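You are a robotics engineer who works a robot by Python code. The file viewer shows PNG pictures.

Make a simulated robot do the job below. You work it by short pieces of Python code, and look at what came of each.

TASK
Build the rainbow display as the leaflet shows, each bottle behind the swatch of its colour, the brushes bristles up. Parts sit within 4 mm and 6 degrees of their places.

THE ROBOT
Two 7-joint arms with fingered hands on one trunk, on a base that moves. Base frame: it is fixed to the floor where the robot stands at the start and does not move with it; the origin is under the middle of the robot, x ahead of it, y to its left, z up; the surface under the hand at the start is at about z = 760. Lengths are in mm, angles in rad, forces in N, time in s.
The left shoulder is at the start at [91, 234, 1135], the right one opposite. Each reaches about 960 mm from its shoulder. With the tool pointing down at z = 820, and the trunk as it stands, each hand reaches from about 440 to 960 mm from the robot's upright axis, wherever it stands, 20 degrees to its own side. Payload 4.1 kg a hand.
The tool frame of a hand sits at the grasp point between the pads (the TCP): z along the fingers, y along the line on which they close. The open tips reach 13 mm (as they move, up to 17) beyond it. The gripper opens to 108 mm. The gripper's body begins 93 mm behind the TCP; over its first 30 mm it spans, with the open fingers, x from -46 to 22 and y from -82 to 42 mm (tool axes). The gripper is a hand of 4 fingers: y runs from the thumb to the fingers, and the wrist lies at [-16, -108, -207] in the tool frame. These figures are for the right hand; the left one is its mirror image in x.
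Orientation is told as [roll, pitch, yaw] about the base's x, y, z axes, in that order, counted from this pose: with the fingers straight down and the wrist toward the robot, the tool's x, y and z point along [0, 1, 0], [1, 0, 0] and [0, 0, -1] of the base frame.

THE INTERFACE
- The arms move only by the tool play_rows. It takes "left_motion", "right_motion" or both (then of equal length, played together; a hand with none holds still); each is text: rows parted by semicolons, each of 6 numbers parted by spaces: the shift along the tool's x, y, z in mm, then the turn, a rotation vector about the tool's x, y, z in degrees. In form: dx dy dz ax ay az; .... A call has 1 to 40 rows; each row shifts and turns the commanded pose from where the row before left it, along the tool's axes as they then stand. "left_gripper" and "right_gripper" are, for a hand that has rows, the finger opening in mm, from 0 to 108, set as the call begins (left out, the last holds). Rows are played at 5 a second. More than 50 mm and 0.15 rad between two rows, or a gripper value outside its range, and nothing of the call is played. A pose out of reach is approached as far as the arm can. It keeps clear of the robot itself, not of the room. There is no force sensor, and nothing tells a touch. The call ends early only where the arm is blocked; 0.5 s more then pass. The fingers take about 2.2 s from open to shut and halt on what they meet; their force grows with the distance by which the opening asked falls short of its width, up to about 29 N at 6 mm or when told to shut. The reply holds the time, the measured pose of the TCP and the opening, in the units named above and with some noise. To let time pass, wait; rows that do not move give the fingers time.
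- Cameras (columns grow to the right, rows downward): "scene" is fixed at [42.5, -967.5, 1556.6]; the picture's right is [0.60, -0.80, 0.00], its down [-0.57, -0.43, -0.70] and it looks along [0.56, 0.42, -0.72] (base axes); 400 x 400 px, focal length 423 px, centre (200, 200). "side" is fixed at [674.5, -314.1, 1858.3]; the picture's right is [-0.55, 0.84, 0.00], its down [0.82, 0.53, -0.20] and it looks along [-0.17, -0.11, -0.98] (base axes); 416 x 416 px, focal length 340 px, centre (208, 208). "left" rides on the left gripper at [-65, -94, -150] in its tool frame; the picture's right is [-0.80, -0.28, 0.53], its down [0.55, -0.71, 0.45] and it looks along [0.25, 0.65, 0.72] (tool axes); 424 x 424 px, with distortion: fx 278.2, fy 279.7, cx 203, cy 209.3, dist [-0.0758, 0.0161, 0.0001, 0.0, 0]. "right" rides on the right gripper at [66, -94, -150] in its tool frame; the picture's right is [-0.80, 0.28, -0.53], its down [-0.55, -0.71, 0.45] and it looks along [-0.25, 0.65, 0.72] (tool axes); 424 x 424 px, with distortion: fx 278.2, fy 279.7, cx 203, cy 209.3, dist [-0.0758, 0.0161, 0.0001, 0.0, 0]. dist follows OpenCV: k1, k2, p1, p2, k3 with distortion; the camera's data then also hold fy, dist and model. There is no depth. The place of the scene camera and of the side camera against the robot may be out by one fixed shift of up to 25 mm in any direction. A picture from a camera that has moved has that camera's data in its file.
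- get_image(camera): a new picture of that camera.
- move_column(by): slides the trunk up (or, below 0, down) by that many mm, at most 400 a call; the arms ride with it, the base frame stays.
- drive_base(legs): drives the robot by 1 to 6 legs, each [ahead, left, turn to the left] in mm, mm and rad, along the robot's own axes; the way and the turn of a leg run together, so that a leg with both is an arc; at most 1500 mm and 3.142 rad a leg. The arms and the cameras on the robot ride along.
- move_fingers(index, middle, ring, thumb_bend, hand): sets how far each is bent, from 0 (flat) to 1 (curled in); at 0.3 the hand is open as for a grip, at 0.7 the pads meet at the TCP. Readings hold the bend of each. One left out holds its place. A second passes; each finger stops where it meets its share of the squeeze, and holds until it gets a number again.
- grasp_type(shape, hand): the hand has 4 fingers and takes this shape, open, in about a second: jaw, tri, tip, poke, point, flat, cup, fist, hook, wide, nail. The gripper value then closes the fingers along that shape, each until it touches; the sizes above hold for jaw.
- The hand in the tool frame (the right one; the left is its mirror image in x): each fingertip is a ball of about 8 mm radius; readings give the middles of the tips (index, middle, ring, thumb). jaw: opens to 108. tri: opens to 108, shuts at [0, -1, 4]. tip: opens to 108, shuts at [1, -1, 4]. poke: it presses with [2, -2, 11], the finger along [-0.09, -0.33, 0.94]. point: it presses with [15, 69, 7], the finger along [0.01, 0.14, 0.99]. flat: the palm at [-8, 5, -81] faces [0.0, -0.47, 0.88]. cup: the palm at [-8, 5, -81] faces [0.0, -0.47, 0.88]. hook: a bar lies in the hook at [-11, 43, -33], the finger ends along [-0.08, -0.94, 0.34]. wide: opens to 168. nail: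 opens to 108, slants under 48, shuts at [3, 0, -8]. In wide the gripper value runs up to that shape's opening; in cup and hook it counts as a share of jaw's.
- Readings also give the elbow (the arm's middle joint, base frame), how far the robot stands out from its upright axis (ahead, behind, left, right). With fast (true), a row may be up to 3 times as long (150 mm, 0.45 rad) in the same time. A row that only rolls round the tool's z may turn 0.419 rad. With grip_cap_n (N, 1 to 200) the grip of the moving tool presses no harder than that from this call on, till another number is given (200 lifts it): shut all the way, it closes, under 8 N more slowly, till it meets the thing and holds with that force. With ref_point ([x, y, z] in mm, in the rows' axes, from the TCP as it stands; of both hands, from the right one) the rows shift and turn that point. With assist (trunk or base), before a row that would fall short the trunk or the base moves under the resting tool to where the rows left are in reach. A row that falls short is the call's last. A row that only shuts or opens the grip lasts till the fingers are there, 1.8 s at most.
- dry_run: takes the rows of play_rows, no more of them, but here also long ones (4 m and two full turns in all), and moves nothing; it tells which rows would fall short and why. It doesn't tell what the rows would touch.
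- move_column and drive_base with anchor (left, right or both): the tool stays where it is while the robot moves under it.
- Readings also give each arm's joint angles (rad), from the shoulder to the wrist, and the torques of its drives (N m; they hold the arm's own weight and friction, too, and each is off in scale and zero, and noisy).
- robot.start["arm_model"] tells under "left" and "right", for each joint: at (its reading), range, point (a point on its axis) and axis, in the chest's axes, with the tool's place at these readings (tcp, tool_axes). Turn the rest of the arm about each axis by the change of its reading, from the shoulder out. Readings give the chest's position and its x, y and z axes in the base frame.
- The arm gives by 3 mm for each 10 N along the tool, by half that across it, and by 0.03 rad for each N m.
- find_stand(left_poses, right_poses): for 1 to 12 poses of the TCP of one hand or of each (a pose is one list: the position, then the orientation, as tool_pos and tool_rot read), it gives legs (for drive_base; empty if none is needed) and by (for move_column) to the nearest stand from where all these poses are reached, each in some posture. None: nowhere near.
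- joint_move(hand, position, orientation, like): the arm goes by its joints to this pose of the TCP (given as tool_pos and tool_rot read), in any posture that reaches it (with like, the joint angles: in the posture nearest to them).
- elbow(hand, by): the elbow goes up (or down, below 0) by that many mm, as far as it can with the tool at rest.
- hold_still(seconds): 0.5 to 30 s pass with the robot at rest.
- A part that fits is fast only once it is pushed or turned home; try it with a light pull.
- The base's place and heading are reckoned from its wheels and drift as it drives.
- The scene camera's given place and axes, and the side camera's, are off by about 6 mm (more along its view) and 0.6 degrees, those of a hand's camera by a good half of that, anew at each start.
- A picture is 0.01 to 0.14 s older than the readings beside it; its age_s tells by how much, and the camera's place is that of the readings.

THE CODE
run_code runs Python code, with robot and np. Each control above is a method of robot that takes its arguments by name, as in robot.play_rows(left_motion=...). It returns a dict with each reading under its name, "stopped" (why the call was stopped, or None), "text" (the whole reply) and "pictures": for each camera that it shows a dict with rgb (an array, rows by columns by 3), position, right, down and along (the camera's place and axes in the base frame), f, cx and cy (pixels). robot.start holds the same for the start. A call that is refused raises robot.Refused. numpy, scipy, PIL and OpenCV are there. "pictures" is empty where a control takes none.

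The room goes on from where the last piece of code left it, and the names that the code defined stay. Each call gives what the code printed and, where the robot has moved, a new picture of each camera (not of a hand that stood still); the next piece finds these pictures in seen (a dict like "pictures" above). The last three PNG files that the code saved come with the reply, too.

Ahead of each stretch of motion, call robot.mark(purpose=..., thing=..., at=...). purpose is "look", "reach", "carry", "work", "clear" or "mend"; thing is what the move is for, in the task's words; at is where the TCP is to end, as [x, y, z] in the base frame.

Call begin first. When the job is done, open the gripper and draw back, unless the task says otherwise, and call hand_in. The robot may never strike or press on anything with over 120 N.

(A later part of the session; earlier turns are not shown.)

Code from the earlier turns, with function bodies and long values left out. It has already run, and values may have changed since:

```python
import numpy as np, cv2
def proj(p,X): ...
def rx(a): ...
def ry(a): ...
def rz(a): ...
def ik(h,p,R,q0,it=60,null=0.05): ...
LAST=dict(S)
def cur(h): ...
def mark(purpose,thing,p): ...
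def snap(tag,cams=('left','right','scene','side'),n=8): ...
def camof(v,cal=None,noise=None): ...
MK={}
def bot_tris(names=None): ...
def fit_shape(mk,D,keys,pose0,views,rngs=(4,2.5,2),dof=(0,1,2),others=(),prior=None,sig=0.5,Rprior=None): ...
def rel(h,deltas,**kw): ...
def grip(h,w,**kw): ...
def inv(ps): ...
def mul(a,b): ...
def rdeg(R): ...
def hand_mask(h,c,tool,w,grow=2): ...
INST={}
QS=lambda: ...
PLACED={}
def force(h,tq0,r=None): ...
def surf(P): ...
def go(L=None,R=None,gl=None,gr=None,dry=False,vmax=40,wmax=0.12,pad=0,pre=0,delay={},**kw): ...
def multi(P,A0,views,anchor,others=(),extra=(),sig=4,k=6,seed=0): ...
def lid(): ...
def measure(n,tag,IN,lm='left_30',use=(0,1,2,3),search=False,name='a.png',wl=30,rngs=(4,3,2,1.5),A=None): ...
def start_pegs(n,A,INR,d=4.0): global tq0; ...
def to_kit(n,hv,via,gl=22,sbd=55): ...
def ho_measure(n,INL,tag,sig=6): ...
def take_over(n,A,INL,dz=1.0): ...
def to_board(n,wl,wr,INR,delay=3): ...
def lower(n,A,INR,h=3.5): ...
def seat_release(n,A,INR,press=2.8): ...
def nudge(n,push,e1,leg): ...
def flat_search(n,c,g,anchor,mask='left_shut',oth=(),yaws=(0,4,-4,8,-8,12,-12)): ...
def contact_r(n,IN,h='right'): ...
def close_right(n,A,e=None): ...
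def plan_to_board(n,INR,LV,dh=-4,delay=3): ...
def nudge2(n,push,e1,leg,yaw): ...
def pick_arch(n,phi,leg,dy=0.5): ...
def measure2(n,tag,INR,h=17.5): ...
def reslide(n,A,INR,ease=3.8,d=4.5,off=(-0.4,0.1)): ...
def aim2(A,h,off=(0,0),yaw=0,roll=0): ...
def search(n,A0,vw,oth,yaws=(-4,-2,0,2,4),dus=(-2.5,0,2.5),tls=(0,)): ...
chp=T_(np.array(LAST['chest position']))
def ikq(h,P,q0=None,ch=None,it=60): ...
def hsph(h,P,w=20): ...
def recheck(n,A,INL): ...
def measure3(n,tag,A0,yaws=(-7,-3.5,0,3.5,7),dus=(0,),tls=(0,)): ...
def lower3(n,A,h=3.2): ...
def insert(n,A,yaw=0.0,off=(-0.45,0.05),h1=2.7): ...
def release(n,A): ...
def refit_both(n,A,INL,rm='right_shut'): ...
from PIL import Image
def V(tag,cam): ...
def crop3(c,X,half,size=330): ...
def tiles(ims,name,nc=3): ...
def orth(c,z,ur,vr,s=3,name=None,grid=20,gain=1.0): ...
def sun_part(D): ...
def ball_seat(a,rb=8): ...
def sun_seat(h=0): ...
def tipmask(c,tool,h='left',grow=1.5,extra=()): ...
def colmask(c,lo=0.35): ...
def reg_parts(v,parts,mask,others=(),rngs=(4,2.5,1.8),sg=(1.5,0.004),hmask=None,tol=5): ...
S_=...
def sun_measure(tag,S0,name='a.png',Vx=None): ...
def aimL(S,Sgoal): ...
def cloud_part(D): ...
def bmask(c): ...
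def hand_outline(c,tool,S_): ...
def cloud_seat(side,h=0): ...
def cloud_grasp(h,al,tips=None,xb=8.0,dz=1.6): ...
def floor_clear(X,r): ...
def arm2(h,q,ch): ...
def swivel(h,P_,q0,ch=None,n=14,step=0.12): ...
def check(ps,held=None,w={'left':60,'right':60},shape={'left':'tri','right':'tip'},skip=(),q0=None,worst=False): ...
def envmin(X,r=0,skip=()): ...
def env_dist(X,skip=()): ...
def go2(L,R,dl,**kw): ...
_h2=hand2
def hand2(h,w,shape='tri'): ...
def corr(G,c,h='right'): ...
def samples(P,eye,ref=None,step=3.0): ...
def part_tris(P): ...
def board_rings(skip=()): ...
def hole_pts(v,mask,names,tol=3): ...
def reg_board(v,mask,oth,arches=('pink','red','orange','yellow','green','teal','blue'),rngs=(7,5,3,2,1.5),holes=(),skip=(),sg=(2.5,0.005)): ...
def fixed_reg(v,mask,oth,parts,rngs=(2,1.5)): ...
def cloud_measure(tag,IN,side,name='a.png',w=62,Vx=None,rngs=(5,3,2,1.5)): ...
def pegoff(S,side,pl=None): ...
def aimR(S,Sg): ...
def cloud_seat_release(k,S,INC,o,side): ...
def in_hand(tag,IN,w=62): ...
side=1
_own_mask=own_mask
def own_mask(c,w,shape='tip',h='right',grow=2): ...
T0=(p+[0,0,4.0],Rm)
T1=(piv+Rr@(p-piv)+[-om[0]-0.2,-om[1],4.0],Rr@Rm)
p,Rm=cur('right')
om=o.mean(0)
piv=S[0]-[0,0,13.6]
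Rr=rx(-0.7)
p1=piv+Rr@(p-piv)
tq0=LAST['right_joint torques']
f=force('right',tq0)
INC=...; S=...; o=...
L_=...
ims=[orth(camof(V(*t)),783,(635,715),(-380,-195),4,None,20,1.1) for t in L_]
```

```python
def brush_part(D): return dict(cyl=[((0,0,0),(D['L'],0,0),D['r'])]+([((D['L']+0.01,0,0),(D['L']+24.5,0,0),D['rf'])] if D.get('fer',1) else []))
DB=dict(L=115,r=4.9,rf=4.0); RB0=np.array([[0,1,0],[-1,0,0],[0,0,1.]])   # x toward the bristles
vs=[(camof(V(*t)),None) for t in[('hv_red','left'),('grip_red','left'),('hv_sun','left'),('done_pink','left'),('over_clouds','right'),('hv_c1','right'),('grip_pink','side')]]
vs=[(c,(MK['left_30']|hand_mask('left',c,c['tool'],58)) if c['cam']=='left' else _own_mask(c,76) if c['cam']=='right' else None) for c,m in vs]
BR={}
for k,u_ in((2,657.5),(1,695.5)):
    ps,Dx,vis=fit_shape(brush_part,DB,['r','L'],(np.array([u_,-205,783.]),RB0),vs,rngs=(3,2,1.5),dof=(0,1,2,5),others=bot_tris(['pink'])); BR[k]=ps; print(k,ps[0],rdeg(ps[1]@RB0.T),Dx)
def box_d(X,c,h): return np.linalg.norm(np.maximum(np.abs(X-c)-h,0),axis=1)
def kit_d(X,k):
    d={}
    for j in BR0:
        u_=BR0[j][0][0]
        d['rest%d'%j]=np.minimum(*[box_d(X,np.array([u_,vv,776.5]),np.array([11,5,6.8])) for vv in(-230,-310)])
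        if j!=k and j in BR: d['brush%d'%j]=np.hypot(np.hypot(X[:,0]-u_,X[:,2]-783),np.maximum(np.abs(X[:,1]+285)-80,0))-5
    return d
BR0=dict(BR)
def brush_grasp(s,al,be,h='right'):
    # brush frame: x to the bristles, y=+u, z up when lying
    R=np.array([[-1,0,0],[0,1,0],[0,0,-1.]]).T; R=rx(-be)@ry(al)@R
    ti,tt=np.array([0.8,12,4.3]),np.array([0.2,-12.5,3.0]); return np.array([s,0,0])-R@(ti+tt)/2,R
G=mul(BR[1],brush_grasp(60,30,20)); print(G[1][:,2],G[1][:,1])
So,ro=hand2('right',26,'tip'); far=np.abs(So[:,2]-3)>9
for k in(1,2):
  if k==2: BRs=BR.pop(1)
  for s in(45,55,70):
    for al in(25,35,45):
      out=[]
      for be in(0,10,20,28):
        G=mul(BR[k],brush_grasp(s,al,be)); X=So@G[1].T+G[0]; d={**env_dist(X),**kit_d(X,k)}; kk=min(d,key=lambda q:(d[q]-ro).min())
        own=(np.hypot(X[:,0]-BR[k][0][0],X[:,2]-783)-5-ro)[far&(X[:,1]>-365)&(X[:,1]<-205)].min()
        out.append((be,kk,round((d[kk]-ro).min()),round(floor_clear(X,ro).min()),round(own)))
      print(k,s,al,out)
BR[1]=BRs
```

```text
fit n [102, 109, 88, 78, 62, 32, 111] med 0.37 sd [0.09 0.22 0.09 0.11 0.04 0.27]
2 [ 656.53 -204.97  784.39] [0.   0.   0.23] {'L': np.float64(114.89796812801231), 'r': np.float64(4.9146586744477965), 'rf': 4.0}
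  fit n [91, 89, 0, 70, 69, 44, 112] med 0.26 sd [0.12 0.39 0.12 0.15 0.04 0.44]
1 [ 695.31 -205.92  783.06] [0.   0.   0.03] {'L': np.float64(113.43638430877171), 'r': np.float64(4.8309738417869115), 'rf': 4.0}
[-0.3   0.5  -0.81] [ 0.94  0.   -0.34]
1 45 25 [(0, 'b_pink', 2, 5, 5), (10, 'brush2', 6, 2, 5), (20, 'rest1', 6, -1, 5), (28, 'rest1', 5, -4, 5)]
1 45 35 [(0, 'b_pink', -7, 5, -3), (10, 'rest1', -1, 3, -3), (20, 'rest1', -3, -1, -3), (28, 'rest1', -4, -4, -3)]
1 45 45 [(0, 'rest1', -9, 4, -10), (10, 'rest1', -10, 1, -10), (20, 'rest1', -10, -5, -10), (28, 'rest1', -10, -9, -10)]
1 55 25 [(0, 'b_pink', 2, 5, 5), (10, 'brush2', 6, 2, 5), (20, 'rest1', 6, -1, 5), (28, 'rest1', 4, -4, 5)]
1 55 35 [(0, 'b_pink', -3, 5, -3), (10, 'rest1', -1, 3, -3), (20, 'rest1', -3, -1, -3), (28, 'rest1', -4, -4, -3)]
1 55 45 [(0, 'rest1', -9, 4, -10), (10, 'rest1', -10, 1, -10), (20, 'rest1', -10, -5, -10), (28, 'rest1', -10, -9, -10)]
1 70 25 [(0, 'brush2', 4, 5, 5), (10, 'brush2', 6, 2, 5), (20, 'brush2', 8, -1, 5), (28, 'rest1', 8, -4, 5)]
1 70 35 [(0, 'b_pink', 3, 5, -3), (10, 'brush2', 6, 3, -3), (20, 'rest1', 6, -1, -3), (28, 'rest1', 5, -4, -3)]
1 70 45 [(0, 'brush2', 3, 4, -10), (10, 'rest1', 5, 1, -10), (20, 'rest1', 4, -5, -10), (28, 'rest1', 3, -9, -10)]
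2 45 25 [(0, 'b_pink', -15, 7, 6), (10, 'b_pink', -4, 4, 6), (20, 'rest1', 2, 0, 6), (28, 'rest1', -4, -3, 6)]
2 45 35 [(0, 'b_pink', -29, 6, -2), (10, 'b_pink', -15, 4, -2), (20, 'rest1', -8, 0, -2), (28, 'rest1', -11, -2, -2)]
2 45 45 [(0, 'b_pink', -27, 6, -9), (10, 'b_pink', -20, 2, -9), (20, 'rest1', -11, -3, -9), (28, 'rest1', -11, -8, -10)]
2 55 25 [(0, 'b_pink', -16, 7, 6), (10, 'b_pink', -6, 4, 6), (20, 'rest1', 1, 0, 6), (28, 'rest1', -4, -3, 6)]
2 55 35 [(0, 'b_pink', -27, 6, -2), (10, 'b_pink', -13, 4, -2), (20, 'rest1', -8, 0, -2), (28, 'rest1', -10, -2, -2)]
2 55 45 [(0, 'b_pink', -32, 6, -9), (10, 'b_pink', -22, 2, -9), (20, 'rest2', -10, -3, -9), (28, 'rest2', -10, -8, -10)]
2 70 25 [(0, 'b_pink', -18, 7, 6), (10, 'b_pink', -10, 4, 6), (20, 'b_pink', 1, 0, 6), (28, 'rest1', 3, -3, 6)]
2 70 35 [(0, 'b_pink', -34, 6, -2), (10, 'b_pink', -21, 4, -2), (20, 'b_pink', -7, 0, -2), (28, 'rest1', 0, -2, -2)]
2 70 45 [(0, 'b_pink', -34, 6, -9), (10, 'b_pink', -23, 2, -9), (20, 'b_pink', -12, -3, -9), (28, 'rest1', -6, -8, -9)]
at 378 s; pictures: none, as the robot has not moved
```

```python
import inspect
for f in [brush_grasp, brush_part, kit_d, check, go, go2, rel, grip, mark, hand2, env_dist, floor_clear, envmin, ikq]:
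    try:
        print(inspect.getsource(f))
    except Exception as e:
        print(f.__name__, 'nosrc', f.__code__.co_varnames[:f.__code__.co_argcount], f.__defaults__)
print(BR, RB0, DB)
```

```text
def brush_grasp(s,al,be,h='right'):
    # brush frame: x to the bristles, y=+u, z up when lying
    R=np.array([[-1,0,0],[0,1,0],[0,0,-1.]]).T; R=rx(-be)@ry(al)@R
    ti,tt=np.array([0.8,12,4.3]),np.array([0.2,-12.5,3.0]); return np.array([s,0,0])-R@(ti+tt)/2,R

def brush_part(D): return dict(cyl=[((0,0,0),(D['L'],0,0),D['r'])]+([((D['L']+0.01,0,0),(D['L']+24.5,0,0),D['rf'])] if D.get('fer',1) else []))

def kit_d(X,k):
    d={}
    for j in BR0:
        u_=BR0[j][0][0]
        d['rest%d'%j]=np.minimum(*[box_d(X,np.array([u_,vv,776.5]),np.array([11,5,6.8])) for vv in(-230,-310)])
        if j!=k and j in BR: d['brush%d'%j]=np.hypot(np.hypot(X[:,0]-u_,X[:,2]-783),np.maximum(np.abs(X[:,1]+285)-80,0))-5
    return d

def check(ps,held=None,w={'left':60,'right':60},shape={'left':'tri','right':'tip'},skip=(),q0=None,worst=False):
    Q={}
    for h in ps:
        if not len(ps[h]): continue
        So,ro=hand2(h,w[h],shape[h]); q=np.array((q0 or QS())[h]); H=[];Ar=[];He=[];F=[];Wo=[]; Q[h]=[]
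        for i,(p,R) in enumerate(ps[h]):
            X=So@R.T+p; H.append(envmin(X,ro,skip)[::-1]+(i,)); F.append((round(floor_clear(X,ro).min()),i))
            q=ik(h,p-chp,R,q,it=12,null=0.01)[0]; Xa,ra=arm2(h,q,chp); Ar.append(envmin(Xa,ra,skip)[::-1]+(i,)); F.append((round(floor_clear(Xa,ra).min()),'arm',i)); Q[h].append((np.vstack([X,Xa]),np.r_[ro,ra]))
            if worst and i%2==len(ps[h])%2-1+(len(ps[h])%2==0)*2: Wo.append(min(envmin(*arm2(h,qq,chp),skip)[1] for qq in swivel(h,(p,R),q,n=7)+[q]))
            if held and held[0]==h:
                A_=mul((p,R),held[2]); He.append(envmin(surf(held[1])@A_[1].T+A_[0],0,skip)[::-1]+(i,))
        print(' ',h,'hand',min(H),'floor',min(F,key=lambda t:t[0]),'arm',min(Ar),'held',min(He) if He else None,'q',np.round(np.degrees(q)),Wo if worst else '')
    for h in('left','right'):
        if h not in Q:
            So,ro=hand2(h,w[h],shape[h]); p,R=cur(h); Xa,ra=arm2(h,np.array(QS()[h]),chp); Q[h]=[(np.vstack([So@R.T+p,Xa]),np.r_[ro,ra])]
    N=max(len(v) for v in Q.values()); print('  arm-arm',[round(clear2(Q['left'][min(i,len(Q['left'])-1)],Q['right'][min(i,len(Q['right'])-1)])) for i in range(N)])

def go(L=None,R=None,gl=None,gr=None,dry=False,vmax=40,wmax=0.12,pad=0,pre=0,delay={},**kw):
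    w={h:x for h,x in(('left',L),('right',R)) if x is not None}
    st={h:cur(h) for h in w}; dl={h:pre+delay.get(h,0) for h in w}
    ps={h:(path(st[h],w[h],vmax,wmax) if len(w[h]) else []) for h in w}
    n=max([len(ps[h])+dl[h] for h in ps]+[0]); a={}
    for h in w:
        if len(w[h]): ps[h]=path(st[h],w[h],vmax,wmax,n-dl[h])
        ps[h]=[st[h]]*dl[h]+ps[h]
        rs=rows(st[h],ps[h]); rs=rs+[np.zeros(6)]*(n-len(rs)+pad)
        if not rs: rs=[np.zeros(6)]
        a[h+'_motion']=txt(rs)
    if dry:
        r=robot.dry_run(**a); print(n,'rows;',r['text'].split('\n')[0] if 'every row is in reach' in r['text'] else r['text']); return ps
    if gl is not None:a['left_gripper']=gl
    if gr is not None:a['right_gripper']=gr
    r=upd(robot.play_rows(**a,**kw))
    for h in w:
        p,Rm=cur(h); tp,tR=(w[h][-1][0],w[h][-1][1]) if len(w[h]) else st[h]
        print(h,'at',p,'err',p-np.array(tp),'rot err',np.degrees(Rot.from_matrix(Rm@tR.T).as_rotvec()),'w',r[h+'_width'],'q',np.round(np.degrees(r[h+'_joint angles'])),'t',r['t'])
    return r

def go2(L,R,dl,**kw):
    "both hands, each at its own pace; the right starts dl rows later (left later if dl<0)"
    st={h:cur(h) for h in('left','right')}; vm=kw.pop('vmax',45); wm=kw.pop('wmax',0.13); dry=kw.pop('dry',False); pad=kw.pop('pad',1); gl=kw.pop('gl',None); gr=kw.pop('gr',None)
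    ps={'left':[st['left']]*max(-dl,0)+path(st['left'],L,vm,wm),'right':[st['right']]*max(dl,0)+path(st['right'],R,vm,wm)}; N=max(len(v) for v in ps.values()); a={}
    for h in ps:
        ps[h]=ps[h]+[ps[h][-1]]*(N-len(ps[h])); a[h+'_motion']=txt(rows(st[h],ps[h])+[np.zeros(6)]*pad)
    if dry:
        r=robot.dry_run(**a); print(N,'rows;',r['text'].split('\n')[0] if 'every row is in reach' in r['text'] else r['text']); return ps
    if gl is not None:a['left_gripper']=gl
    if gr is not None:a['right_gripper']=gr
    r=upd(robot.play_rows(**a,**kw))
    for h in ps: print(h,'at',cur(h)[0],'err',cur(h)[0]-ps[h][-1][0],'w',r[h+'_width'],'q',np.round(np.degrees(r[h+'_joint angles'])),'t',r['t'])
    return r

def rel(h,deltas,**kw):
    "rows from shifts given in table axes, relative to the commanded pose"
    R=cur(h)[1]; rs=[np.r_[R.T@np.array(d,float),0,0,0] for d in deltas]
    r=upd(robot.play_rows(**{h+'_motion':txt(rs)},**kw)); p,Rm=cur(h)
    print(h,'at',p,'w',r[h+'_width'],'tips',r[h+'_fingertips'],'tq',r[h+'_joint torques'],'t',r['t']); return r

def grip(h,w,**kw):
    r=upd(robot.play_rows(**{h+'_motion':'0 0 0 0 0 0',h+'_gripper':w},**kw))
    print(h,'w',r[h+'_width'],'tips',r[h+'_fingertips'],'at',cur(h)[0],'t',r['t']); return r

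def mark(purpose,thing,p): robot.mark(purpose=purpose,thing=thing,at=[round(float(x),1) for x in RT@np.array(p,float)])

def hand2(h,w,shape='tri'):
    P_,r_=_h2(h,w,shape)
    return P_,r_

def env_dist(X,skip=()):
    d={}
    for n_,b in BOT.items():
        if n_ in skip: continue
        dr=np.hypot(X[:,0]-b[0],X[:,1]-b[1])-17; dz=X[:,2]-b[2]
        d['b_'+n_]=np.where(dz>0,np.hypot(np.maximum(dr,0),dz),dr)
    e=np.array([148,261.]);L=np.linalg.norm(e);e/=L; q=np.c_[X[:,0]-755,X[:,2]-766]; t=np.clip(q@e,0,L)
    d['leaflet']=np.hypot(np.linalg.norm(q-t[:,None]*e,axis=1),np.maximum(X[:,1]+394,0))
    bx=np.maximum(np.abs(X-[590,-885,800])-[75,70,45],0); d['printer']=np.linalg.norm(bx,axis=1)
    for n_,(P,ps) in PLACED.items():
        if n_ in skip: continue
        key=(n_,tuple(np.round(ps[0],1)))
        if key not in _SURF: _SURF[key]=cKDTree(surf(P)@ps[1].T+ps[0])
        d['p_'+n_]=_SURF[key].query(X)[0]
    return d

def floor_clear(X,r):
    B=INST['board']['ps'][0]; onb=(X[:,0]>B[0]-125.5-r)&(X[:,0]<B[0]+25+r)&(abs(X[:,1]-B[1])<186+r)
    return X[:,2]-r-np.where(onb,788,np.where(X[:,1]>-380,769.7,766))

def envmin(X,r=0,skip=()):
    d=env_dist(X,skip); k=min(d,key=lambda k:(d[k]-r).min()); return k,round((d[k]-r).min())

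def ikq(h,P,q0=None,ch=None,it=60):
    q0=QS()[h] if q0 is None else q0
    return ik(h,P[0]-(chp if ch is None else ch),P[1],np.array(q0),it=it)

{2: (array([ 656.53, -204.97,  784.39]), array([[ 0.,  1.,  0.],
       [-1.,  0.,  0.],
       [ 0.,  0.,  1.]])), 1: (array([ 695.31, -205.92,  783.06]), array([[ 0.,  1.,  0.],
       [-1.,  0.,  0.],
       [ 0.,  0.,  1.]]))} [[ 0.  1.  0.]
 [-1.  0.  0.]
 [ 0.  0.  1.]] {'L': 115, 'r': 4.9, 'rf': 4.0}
at 378 s; pictures: none, as the robot has not moved
```

```python
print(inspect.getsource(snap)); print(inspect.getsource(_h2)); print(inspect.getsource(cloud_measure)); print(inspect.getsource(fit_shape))
snap('b0',['scene','side','left','right'])
from PIL import Image
ims=[Image.fromarray(V('b0',c)['rgb']).resize((800,800),Image.LANCZOS) for c in['scene','side','left','right']]
S_=Image.new('RGB',(1600,1600))
for i,im in enumerate(ims): S_.paste(im,((i%2)*800,(i//2)*800))
S_.save('all.png')
import os; print(os.getcwd(), [f for f in os.listdir('.') if f.endswith('png')][:200])
```

```text
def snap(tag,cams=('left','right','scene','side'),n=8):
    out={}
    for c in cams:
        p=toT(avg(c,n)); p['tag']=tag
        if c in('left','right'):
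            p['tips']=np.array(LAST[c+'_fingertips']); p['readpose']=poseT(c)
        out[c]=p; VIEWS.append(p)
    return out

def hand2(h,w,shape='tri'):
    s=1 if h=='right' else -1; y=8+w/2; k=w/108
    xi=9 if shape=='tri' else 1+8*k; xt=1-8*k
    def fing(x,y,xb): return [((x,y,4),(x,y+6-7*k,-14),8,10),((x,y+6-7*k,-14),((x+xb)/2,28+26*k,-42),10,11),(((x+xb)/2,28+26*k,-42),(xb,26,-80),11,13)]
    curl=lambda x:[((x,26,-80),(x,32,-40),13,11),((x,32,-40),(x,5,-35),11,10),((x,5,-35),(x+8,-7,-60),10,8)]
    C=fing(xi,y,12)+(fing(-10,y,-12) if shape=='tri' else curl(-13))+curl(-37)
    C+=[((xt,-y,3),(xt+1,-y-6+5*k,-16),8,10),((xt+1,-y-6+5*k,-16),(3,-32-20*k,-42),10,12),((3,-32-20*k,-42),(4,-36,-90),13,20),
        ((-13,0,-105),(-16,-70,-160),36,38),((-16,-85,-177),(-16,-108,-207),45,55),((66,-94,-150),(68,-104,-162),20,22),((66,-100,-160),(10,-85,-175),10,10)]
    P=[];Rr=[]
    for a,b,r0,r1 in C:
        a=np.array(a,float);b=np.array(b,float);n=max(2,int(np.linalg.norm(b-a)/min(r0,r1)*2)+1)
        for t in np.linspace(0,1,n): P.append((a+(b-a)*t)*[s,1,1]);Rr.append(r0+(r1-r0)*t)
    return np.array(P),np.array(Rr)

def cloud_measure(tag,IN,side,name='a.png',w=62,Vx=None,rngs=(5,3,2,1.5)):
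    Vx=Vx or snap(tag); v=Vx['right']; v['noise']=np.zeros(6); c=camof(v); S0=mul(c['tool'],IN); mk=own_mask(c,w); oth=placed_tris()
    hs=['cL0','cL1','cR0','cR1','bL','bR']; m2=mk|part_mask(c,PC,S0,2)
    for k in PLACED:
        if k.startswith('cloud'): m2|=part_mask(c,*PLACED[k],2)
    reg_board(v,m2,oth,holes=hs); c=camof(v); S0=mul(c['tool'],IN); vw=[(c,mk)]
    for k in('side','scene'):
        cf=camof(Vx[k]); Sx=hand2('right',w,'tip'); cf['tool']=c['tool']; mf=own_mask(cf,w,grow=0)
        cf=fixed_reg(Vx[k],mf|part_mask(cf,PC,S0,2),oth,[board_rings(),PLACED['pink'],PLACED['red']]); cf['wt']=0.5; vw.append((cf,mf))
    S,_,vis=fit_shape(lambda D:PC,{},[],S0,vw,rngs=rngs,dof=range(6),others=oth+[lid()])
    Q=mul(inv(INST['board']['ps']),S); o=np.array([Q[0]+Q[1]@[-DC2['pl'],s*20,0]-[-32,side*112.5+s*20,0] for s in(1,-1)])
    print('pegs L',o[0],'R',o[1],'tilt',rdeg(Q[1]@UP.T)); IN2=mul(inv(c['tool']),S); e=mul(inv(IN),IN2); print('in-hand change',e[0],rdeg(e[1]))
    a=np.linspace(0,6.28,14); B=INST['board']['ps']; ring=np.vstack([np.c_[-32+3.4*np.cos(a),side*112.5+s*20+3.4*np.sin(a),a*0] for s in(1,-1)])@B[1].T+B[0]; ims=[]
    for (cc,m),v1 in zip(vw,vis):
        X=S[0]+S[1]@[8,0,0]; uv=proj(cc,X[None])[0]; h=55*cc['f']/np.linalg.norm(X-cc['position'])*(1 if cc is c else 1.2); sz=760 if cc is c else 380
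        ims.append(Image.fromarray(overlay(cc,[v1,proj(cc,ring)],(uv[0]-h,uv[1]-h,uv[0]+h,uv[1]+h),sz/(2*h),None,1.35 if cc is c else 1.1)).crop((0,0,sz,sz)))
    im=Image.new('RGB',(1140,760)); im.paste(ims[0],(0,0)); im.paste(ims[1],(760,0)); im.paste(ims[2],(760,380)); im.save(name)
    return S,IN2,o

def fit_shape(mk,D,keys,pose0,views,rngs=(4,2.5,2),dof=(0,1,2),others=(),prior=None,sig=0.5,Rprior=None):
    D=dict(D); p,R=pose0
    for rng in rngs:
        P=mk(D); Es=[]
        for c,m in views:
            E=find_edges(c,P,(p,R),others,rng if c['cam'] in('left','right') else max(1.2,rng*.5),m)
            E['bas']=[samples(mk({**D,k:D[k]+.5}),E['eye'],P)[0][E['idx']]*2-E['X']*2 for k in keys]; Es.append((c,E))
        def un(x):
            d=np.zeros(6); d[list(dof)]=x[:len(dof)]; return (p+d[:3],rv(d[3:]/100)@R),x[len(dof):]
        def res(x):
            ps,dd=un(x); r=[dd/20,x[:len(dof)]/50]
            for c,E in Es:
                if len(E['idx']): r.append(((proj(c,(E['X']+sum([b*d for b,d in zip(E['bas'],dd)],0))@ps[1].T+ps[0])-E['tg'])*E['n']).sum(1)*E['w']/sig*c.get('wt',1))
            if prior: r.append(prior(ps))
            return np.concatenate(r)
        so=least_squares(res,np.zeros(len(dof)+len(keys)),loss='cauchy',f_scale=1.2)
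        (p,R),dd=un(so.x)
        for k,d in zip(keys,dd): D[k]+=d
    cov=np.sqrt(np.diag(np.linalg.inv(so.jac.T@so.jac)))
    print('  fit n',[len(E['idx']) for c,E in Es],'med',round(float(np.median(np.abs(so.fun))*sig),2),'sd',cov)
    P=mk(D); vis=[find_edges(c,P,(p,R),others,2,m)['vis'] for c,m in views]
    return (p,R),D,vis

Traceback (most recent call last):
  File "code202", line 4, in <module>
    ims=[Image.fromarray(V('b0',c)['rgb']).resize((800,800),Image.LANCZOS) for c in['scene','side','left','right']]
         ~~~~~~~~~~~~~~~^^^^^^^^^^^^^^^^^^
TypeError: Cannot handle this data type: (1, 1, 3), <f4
at 378 s; pictures: none, as the robot has not moved
```

```python
def u8(a): return np.clip(a,0,255).astype(np.uint8)
def show4(tag,name='all.png',cams=('scene','side','left','right')):
    ims=[Image.fromarray(u8(V(tag,c)['rgb'])).resize((800,800),Image.LANCZOS) for c in cams]
    S_=Image.new('RGB',(1600,800*((len(ims)+1)//2)))
    for i,im in enumerate(ims): S_.paste(im,((i%2)*800,(i//2)*800))
    S_.save(name)
show4('b0')
import os; print(os.getcwd(), [f for f in os.listdir('.') if f.endswith('png')][:200])
```

```text
/workdir/runs/start0 ['a.png', 'c.png', 'all.png', 'b.png']
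at 378 s; pictures: all.png
```

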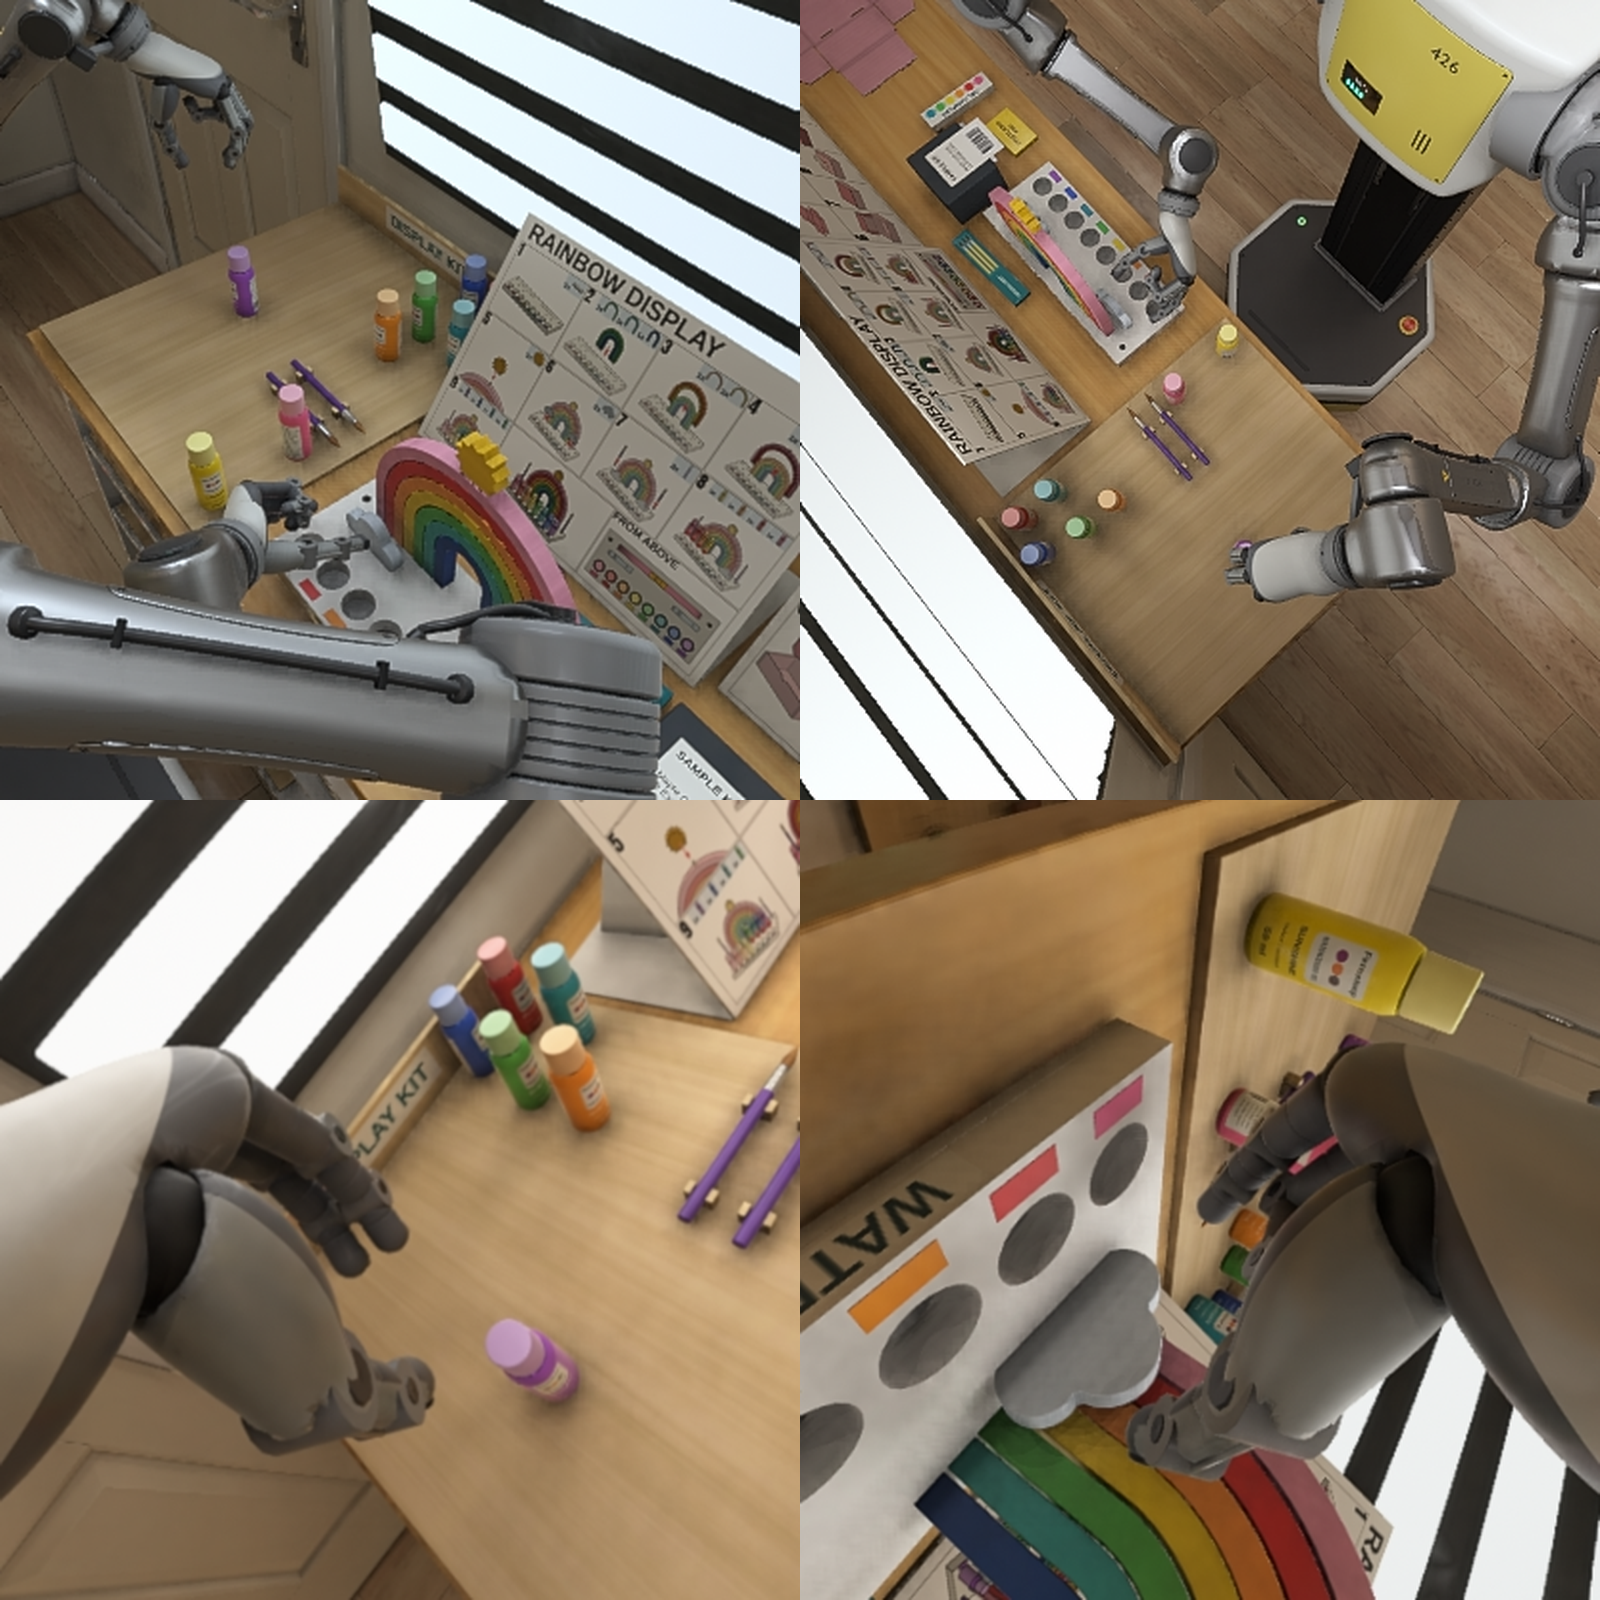

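```python
import itertools
Bp=INST['board']['ps']
HOLE={'L':np.array([633.7,-448.4,788.1]),'R':np.array([632.2,-785.4,788.1])}
print({k:(inv(Bp)[1]@v+inv(Bp)[0]) for k,v in HOLE.items()})
Xp=surf(PLACED['pink'][0])@PLACED['pink'][1][1].T+PLACED['pink'][1][0]
for z in(800,830,850,870,890,910): 
    m=abs(Xp[:,2]-z)<2; print(z,Xp[m,1].min()-HOLE['R'][1],HOLE['L'][1]-Xp[m,1].max())
print(np.degrees([j['range'] for j in robot.start['arm_model']['right']['joints']]) if 'joints' in robot.start['arm_model']['right'] else robot.start['arm_model']['right'])
v=V('b0','left'); c=camof(v); uv=proj(c,np.array([[675,-215,783.]]))[0]
im=Image.fromarray(u8(v['rgb']*1.1)).crop((int(uv[0])-50,int(uv[1])-110,int(uv[0])+50,int(uv[1])+30)).resize((800,1120),Image.BICUBIC); im.save('a.png')
```

```text
{'L': array([ -0.05, 168.54,  -0.16]), 'R': array([   0.05, -168.46,    0.2 ])}
800 30.043408957733277 30.868633174020886
830 30.071433043546108 30.95655087408562
850 29.989932516436852 30.91997055766535
870 29.970680997570184 30.94136113418392
890 35.947047112085556 36.96264745938822
910 41.92769134190462 42.983933784592466
{'at': [0.10367, 2.45812, -0.73077, 2.33438, 0.86237, -0.08395, 1.35263], 'range': [[-1.15192, 2.96706], [-0.40143, 2.56563], [-2.56563, 2.56563], [0.03491, 2.51327], [-2.86234, 2.86234], [-2.00713, 2.00713], [-3.00197, 3.00197]], 'point': [[66.1, -163.8, 0.8], [68.4, -237.4, 1.0], [61.5, -309.9, 89.9], [70.6, -494.6, 286.4], [152.1, -511.4, 214.0], [341.6, -507.7, 77.2], [374.9, -507.9, 33.5]], 'axis': [[-0.001, -0.9549, 0.2971], [-0.9943, -0.0308, -0.1023], [-0.06, -0.6311, 0.7734], [0.5979, 0.5977, 0.5341], [0.6189, 0.0793, -0.7815], [0.7759, -0.217, 0.5924], [0.6064, -0.0025, -0.7951]], 'slides': [False, False, False, False, False, False, False], 'tcp': [451.0, -492.1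, -129.2], 'tool_axes': [[0.0019, 1.0, -0.0018], [1.0, -0.0019, 0.0058], [0.0058, -0.0018, -1.0]]}
at 378 s; pictures: a.png
```

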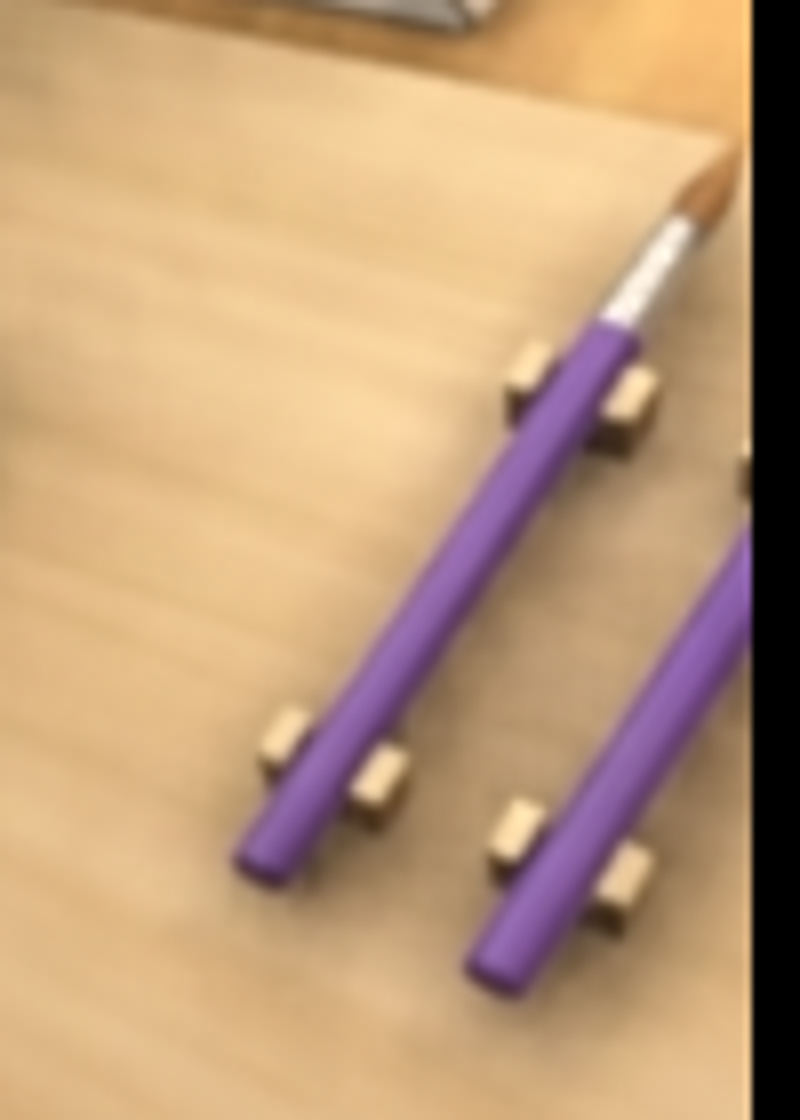

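```python
def bgrasp(s,al,be,h,shape):
    R=np.array([[-1,0,0],[0,1,0],[0,0,-1.]]).T; R=rx(-be)@ry(al)@R
    c0=np.array([0.5,-0.25,3.6 if shape=='tip' else 2.0])*[1 if h=='right' else -1,1,1]
    return np.array([s,0,0])-R@c0,R
def gclear(k,g,h,shape,w=26,others=(1,2)):
    G=mul((np.array([BR[k][0][0],BR[k][0][1],783.]),RB0),g); So,ro=hand2(h,w,shape); X=So@G[1].T+G[0]
    d=env_dist(X); kd=kit_d(X,k)
    for j in(1,2):
        if j not in others: kd.pop('brush%d'%j,None)
    d.update(kd); d={n:(v-ro).min() for n,v in d.items()}; n=min(d,key=d.get); return n,round(d[n],1),round(floor_clear(X,ro).min(),1),G
for h,shape,k,oth in[('left','tri',2,(2,)),('left','tip',2,(2,)),('left','tri',1,(1,2)),('right','tri',1,(1,2)),('right','tri',2,(2,))]:
    print(h,shape,k)
    for al in(0,10,20,30):
        for be in(0,10,20,30):
            print('  al',al,'be',be,[(s,)+gclear(k,bgrasp(s,al,be,h,shape),h,shape,24,oth)[:3] for s in(50,62,75)])
```

```text
4(4.6), np.float64(3.3)), (62, 'brush2', np.float64(4.6), np.float64(3.3)), (75, 'brush2', np.float64(4.6), np.float64(3.3))]
  al 0 be 10 [(50, 'rest1', np.float64(5.5), np.float64(-0.2)), (62, 'brush2', np.float64(6.3), np.float64(-0.2)), (75, 'brush2', np.float64(6.3), np.float64(-0.2))]
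  al 0 be 20 [(50, 'rest1', np.float64(4.7), np.float64(-3.5)), (62, 'brush2', np.float64(7.7), np.float64(-3.5)), (75, 'brush2', np.float64(7.7), np.float64(-3.5))]
  al 0 be 30 [(50, 'rest1', np.float64(3.8), np.float64(-6.6)), (62, 'b_orange', np.float64(8.7), np.float64(-6.6)), (75, 'rest1', np.float64(8.5), np.float64(-6.6))]
  al 10 be 0 [(50, 'brush2', np.float64(4.6), np.float64(1.9)), (62, 'brush2', np.float64(4.6), np.float64(1.9)), (75, 'brush2', np.float64(4.6), np.float64(1.9))]
  al 10 be 10 [(50, 'rest1', np.float64(5.6), np.float64(-1.6)), (62, 'brush2', np.float64(6.4), np.float64(-1.6)), (75, 'brush2', np.float64(6.4), np.float64(-1.6))]
  al 10 be 20 [(50, 'rest1', np.float64(5.0), np.float64(-4.9)), (62, 'brush2', np.float64(7.9), np.float64(-4.9)), (75, 'brush2', np.float64(7.9), np.float64(-4.9))]
  al 10 be 30 [(50, 'rest1', np.float64(4.1), np.float64(-7.8)), (62, 'b_orange', np.float64(9.4), np.float64(-7.8)), (75, 'rest1', np.float64(8.7), np.float64(-7.8))]
  al 20 be 0 [(50, 'brush2', np.float64(4.5), np.float64(0.5)), (62, 'brush2', np.float64(4.5), np.float64(0.5)), (75, 'brush2', np.float64(4.5), np.float64(0.5))]
  al 20 be 10 [(50, 'rest1', np.float64(5.9), np.float64(-2.9)), (62, 'brush2', np.float64(6.5), np.float64(-2.9)), (75, 'brush2', np.float64(6.5), np.float64(-2.9))]
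  al 20 be 20 [(50, 'rest1', np.float64(5.5), np.float64(-6.1)), (62, 'brush2', np.float64(8.0), np.float64(-6.1)), (75, 'brush2', np.float64(8.0), np.float64(-6.1))]
  al 20 be 30 [(50, 'rest1', np.float64(4.7), np.float64(-9.0)), (62, 'brush2', np.float64(10.4), np.float64(-9.0)), (75, 'rest1', np.float64(8.1), np.float64(-9.0))]
  al 30 be 0 [(50, 'brush2', np.float64(4.3), np.float64(-0.7)), (62, 'brush2', np.float64(4.3), np.float64(-0.7)), (75, 'b_pink', np.float64(2.6), np.float64(-0.7))]
  al 30 be 10 [(50, 'rest1', np.float64(6.4), np.float64(-4.1)), (62, 'brush2', np.float64(6.6), np.float64(-4.1)), (75, 'brush2', np.float64(6.6), np.float64(-4.1))]
  al 30 be 20 [(50, 'rest1', np.float64(6.2), np.float64(-7.2)), (62, 'brush2', np.float64(8.2), np.float64(-7.2)), (75, 'rest1', np.float64(7.6), np.float64(-7.2))]
  al 30 be 30 [(50, 'rest1', np.float64(5.6), np.float64(-10.0)), (62, 'brush2', np.float64(10.6), np.float64(-10.0)), (75, 'rest1', np.float64(7.0), np.float64(-10.0))]
right tri 1
  al 0 be 0 [(50, 'brush2', np.float64(4.6), np.float64(3.3)), (62, 'brush2', np.float64(4.6), np.float64(3.3)), (75, 'brush2', np.float64(4.6), np.float64(3.3))]
  al 0 be 10 [(50, 'brush2', np.float64(6.3), np.float64(-0.2)), (62, 'brush2', np.float64(6.3), np.float64(-0.2)), (75, 'brush2', np.float64(6.3), np.float64(-0.2))]
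  al 0 be 20 [(50, 'rest1', np.float64(6.4), np.float64(-3.5)), (62, 'brush2', np.float64(7.7), np.float64(-3.5)), (75, 'rest1', np.float64(7.4), np.float64(-3.5))]
  al 0 be 30 [(50, 'rest1', np.float64(5.6), np.float64(-6.6)), (62, 'brush2', np.float64(10.0), np.float64(-6.6)), (75, 'rest1', np.float64(6.7), np.float64(-6.6))]
  al 10 be 0 [(50, 'brush2', np.float64(4.5), np.float64(1.5)), (62, 'brush2', np.float64(4.5), np.float64(1.5)), (75, 'brush2', np.float64(4.5), np.float64(1.5))]
  al 10 be 10 [(50, 'brush2', np.float64(6.3), np.float64(-2.0)), (62, 'brush2', np.float64(6.3), np.float64(-2.0)), (75, 'brush2', np.float64(6.3), np.float64(-2.0))]
  al 10 be 20 [(50, 'rest1', np.float64(6.5), np.float64(-5.2)), (62, 'brush2', np.float64(7.6), np.float64(-5.2)), (75, 'brush2', np.float64(7.6), np.float64(-5.2))]
  al 10 be 30 [(50, 'rest1', np.float64(5.7), np.float64(-8.1)), (62, 'brush2', np.float64(9.9), np.float64(-8.1)), (75, 'rest1', np.float64(6.8), np.float64(-8.1))]
  al 20 be 0 [(50, 'brush2', np.float64(4.3), np.float64(-0.2)), (62, 'brush2', np.float64(4.3), np.float64(-0.2)), (75, 'brush2', np.float64(4.3), np.float64(-0.2))]
  al 20 be 10 [(50, 'brush2', np.float64(6.2), np.float64(-3.6)), (62, 'brush2', np.float64(6.2), np.float64(-3.6)), (75, 'brush2', np.float64(6.2), np.float64(-3.6))]
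  al 20 be 20 [(50, 'rest1', np.float64(6.8), np.float64(-6.8)), (62, 'brush2', np.float64(7.5), np.float64(-6.8)), (75, 'rest1', np.float64(7.2), np.float64(-6.8))]
  al 20 be 30 [(50, 'rest1', np.float64(6.1), np.float64(-9.6)), (62, 'rest1', np.float64(6.7), np.float64(-9.6)), (75, 'rest1', np.float64(6.5), np.float64(-9.6))]
  al 30 be 0 [(50, 'b_pink', np.float64(-3.8), np.float64(-1.7)), (62, 'b_pink', np.float64(-1.0), np.float64(-1.7)), (75, 'b_pink', np.float64(3.0), np.float64(-1.7))]
  al 30 be 10 [(50, 'rest1', np.float64(1.8), np.float64(-5.1)), (62, 'rest1', np.float64(2.5), np.float64(-5.1)), (75, 'brush2', np.float64(6.2), np.float64(-5.1))]
  al 30 be 20 [(50, 'rest1', np.float64(-0.1), np.float64(-8.2)), (62, 'rest1', np.float64(0.8), np.float64(-8.2)), (75, 'rest1', np.float64(6.3), np.float64(-8.2))]
  al 30 be 30 [(50, 'rest1', np.float64(-1.7), np.float64(-10.9)), (62, 'rest1', np.float64(-0.6), np.float64(-10.9)), (75, 'rest1', np.float64(5.5), np.float64(-10.9))]
right tri 2
  al 0 be 0 [(50, 'rest1', np.float64(4.8), np.float64(3.3)), (62, 'b_pink', np.float64(12.3), np.float64(3.3)), (75, 'b_pink', np.float64(3.9), np.float64(3.3))]
  al 0 be 10 [(50, 'rest1', np.float64(3.6), np.float64(-0.2)), (62, 'rest1', np.float64(15.0), np.float64(-0.2)), (75, 'rest1', np.float64(6.4), np.float64(-0.2))]
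  al 0 be 20 [(50, 'rest1', np.float64(2.4), np.float64(-3.5)), (62, 'rest1', np.float64(14.2), np.float64(-3.5)), (75, 'rest1', np.float64(5.3), np.float64(-3.5))]
  al 0 be 30 [(50, 'rest1', np.float64(1.5), np.float64(-6.6)), (62, 'rest1', np.float64(9.0), np.float64(-6.6)), (75, 'rest1', np.float64(4.6), np.float64(-6.6))]
  al 10 be 0 [(50, 'b_pink', np.float64(3.7), np.float64(1.5)), (62, 'b_pink', np.float64(-2.3), np.float64(1.5)), (75, 'b_pink', np.float64(-7.0), np.float64(1.5))]
  al 10 be 10 [(50, 'rest1', np.float64(5.0), np.float64(-2.0)), (62, 'b_pink', np.float64(7.7), np.float64(-2.0)), (75, 'b_pink', np.float64(3.8), np.float64(-2.0))]
  al 10 be 20 [(50, 'rest1', np.float64(4.4), np.float64(-5.2)), (62, 'rest1', np.float64(10.4), np.float64(-5.2)), (75, 'rest1', np.float64(2.7), np.float64(-5.2))]
  al 10 be 30 [(50, 'rest1', np.float64(3.9), np.float64(-8.1)), (62, 'rest1', np.float64(2.8), np.float64(-8.1)), (75, 'rest1', np.float64(1.0), np.float64(-8.1))]
  al 20 be 0 [(50, 'b_pink', np.float64(-11.9), np.float64(-0.2)), (62, 'b_pink', np.float64(-13.9), np.float64(-0.2)), (75, 'b_pink', np.float64(-16.0), np.float64(-0.2))]
  al 20 be 10 [(50, 'b_pink', np.float64(-1.3), np.float64(-3.6)), (62, 'b_pink', np.float64(-4.1), np.float64(-3.6)), (75, 'b_pink', np.float64(-8.5), np.float64(-3.6))]
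  al 20 be 20 [(50, 'rest1', np.float64(2.7), np.float64(-6.8)), (62, 'rest1', np.float64(2.8), np.float64(-6.8)), (75, 'rest1', np.float64(-0.4), np.float64(-6.8))]
  al 20 be 30 [(50, 'rest1', np.float64(-4.3), np.float64(-9.6)), (62, 'rest1', np.float64(-4.2), np.float64(-9.6)), (75, 'rest1', np.float64(-3.4), np.float64(-9.6))]
  al 30 be 0 [(50, 'b_pink', np.float64(-25.1), np.float64(-1.7)), (62, 'b_pink', np.float64(-24.2), np.float64(-1.7)), (75, 'b_pink', np.float64(-30.9), np.float64(-1.7))]
  al 30 be 10 [(50, 'b_pink', np.float64(-13.2), np.float64(-5.1)), (62, 'b_pink', np.float64(-12.5), np.float64(-5.1)), (75, 'b_pink', np.float64(-19.9), np.float64(-5.1))]
  al 30 be 20 [(50, 'rest1', np.float64(-5.8), np.float64(-8.2)), (62, 'rest1', np.float64(-3.4), np.float64(-8.2)), (75, 'b_pink', np.float64(-5.8), np.float64(-8.2))]
  al 30 be 30 [(50, 'rest1', np.float64(-11.0), np.float64(-10.9)), (62, 'rest1', np.float64(-5.8), np.float64(-10.9)), (75, 'rest1', np.float64(-8.1), np.float64(-10.9))]
at 378 s; pictures: none, as the robot has not moved
```

```python
def bgoal(side,phi,depth=12):
    "brush upright; phi = direction (deg from +u, to the left) in which the tool points"
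    d=np.array([np.cos(np.radians(phi)),np.sin(np.radians(phi)),0]); x=np.array([0,0,1.]); z=-d; y=np.cross(z,x)
    return HOLE[side]-[0,0,depth],np.c_[x,y,z]
def pclear(side,phi,g,h,shape,q0,w=20,depth=12):
    G=mul(bgoal(side,phi,depth),g); So,ro=hand2(h,w,shape); X=So@G[1].T+G[0]
    q,e,mg=ik(h,G[0]-chp,G[1],q0,it=80); Xa,ra=arm2(h,q,chp)
    return '%s fl %d arm %s e %.0f mg %d q %s'%(envmin(X,ro),floor_clear(X,ro).min(),envmin(Xa,ra),e,np.degrees(mg),np.round(np.degrees(q)).astype(int))
np.set_printoptions(legacy='1.25')
print('left tri/tip brush2')
for shape in('tri','tip'):
  for al in(10,20,30):
    print(shape,al,[(be,s)+gclear(2,bgrasp(s,al,be,'left',shape),'left',shape,22,(2,))[:3] for be in(0,10) for s in(50,62,75)])
q0=QS()['left']; print(np.degrees(q0))
for al,s in[(10,62),(20,62),(20,50),(10,75)]:
    for phi in(-60,-45,-30,-15,0):
        print('L',al,s,phi,pclear('L',phi,bgrasp(s,al,0,'left','tri'),'left','tri',q0))
```

```text
left tri/tip brush2
tri 10 [(0, 50, 'rest2', 4.4, 1.9), (0, 62, 'b_pink', 5.8, 1.9), (0, 75, 'b_pink', -6.9, 1.9), (10, 50, 'rest1', 3.7, -1.4), (10, 62, 'b_pink', 10.1, -1.4), (10, 75, 'b_pink', -1.2, -1.4)]
tri 20 [(0, 50, 'b_pink', 2.2, 0.5), (0, 62, 'b_pink', -9.8, 0.5), (0, 75, 'b_pink', -22.8, 0.5), (10, 50, 'rest1', 4.5, -2.8), (10, 62, 'b_pink', -4.8, -2.8), (10, 75, 'b_pink', -14.0, -2.8)]
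tri 30 [(0, 50, 'b_pink', -12.0, -0.7), (0, 62, 'b_pink', -24.0, -0.7), (0, 75, 'b_pink', -36.1, -0.7), (10, 50, 'b_pink', -7.9, -3.9), (10, 62, 'b_pink', -17.2, -3.9), (10, 75, 'b_pink', -22.1, -3.9)]
tip 10 [(0, 50, 'rest2', 12.5, 4.5), (0, 62, 'b_pink', 5.8, 4.5), (0, 75, 'b_pink', -6.6, 4.5), (10, 50, 'rest2', 12.7, 1.2), (10, 62, 'b_pink', 10.4, 1.2), (10, 75, 'b_pink', -1.1, 1.2)]
tip 20 [(0, 50, 'b_pink', 1.7, 4.2), (0, 62, 'b_pink', -10.3, 4.2), (0, 75, 'b_pink', -19.8, 4.2), (10, 50, 'b_pink', 5.6, 0.9), (10, 62, 'b_pink', -4.7, 0.9), (10, 75, 'b_pink', -13.7, 0.9)]
tip 30 [(0, 50, 'b_pink', -12.8, 3.9), (0, 62, 'b_pink', -24.8, 3.9), (0, 75, 'b_pink', -35.8, 3.9), (10, 50, 'b_pink', -8.5, 0.6), (10, 62, 'b_pink', -17.6, 0.6), (10, 75, 'b_pink', -21.8, 0.6)]
[ 29.62  41.31  -5.39 121.98  52.2  -97.8   14.09]
L 10 62 -60 ('b_yellow', -38) fl 29 arm ('b_yellow', 6) e 0 mg 10 q [-11 -13 -32  97 -33 -12 101]
L 10 62 -45 ('b_yellow', -6) fl 30 arm ('b_yellow', 67) e 176 mg 0 q [-25 -23 -22  94 -39  -1  82]
L 10 62 -30 ('p_pink', 7) fl 9 arm ('b_yellow', 137) e 337 mg 0 q [-37 -23 -24 103  11   1  20]
L 10 62 -15 ('p_pink', 5) fl 9 arm ('b_yellow', 112) e 0 mg 12 q [  5 -10 -51  97 100  78 -26]
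L 10 62 0 ('p_pink', 2) fl 9 arm ('p_cloud2', 131) e 67 mg 0 q [ 11 -20 -50  59 -86 -93 172]
L 20 62 -60 ('b_yellow', -30) fl 31 arm ('b_yellow', 9) e 0 mg 20 q [ -4  -3 -41 100 -39 -31 113]
L 20 62 -45 ('b_yellow', -3) fl 31 arm ('b_yellow', 44) e 0 mg 17 q [ -4  -6 -45  94 -65 -42 140]
L 20 62 -30 ('p_pink', 7) fl 31 arm ('b_yellow', 88) e 0 mg 15 q [  1  -7 -51  87 -73 -63 154]
L 20 62 -15 ('p_pink', 5) fl 17 arm ('b_yellow', 132) e 0 mg 8 q [  6 -13 -53  77 -77 -80 163]
L 20 62 0 ('p_pink', 1) fl 17 arm ('p_cloud2', 134) e 0 mg 0 q [ 11 -21 -50  64 -78 -95 172]
L 20 50 -60 ('b_yellow', -36) fl 19 arm ('b_yellow', 3) e 0 mg 19 q [ -5  -4 -40  98 -40 -28 113]
L 20 50 -45 ('b_yellow', -3) fl 19 arm ('b_yellow', 41) e 0 mg 17 q [ -5  -6 -44  92 -68 -40 142]
L 20 50 -30 ('p_pink', 8) fl 19 arm ('b_yellow', 86) e 0 mg 15 q [  1  -7 -51  86 -74 -62 157]
L 20 50 -15 ('p_pink', 5) fl 5 arm ('b_yellow', 132) e 0 mg 6 q [  6 -13 -53  76 -77 -80 165]
L 20 50 0 ('p_pink', 1) fl 5 arm ('p_cloud2', 130) e 10 mg 0 q [ 11 -21 -50  62 -79 -94 172]
L 10 75 -60 ('b_yellow', -38) fl 42 arm ('b_yellow', 6) e 0 mg 11 q [-11 -11 -34  98 -35 -15 105]
L 10 75 -45 ('b_yellow', -6) fl 43 arm ('b_yellow', 65) e 169 mg 0 q [-26 -23 -23  95 -49  -2  93]
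L 10 75 -30 ('p_pink', 7) fl 22 arm ('b_yellow', 148) e 348 mg 0 q [-39 -23 -26 104   3   1  27]
L 10 75 -15 ('p_pink', 5) fl 22 arm ('b_yellow', 114) e 0 mg 12 q [  4 -11 -51  99 100  78 -28]
L 10 75 0 ('p_pink', 1) fl 22 arm ('p_cloud2', 134) e 54 mg 0 q [ 11 -20 -50  61 -86 -93 172]
at 378 s; pictures: none, as the robot has not moved
```

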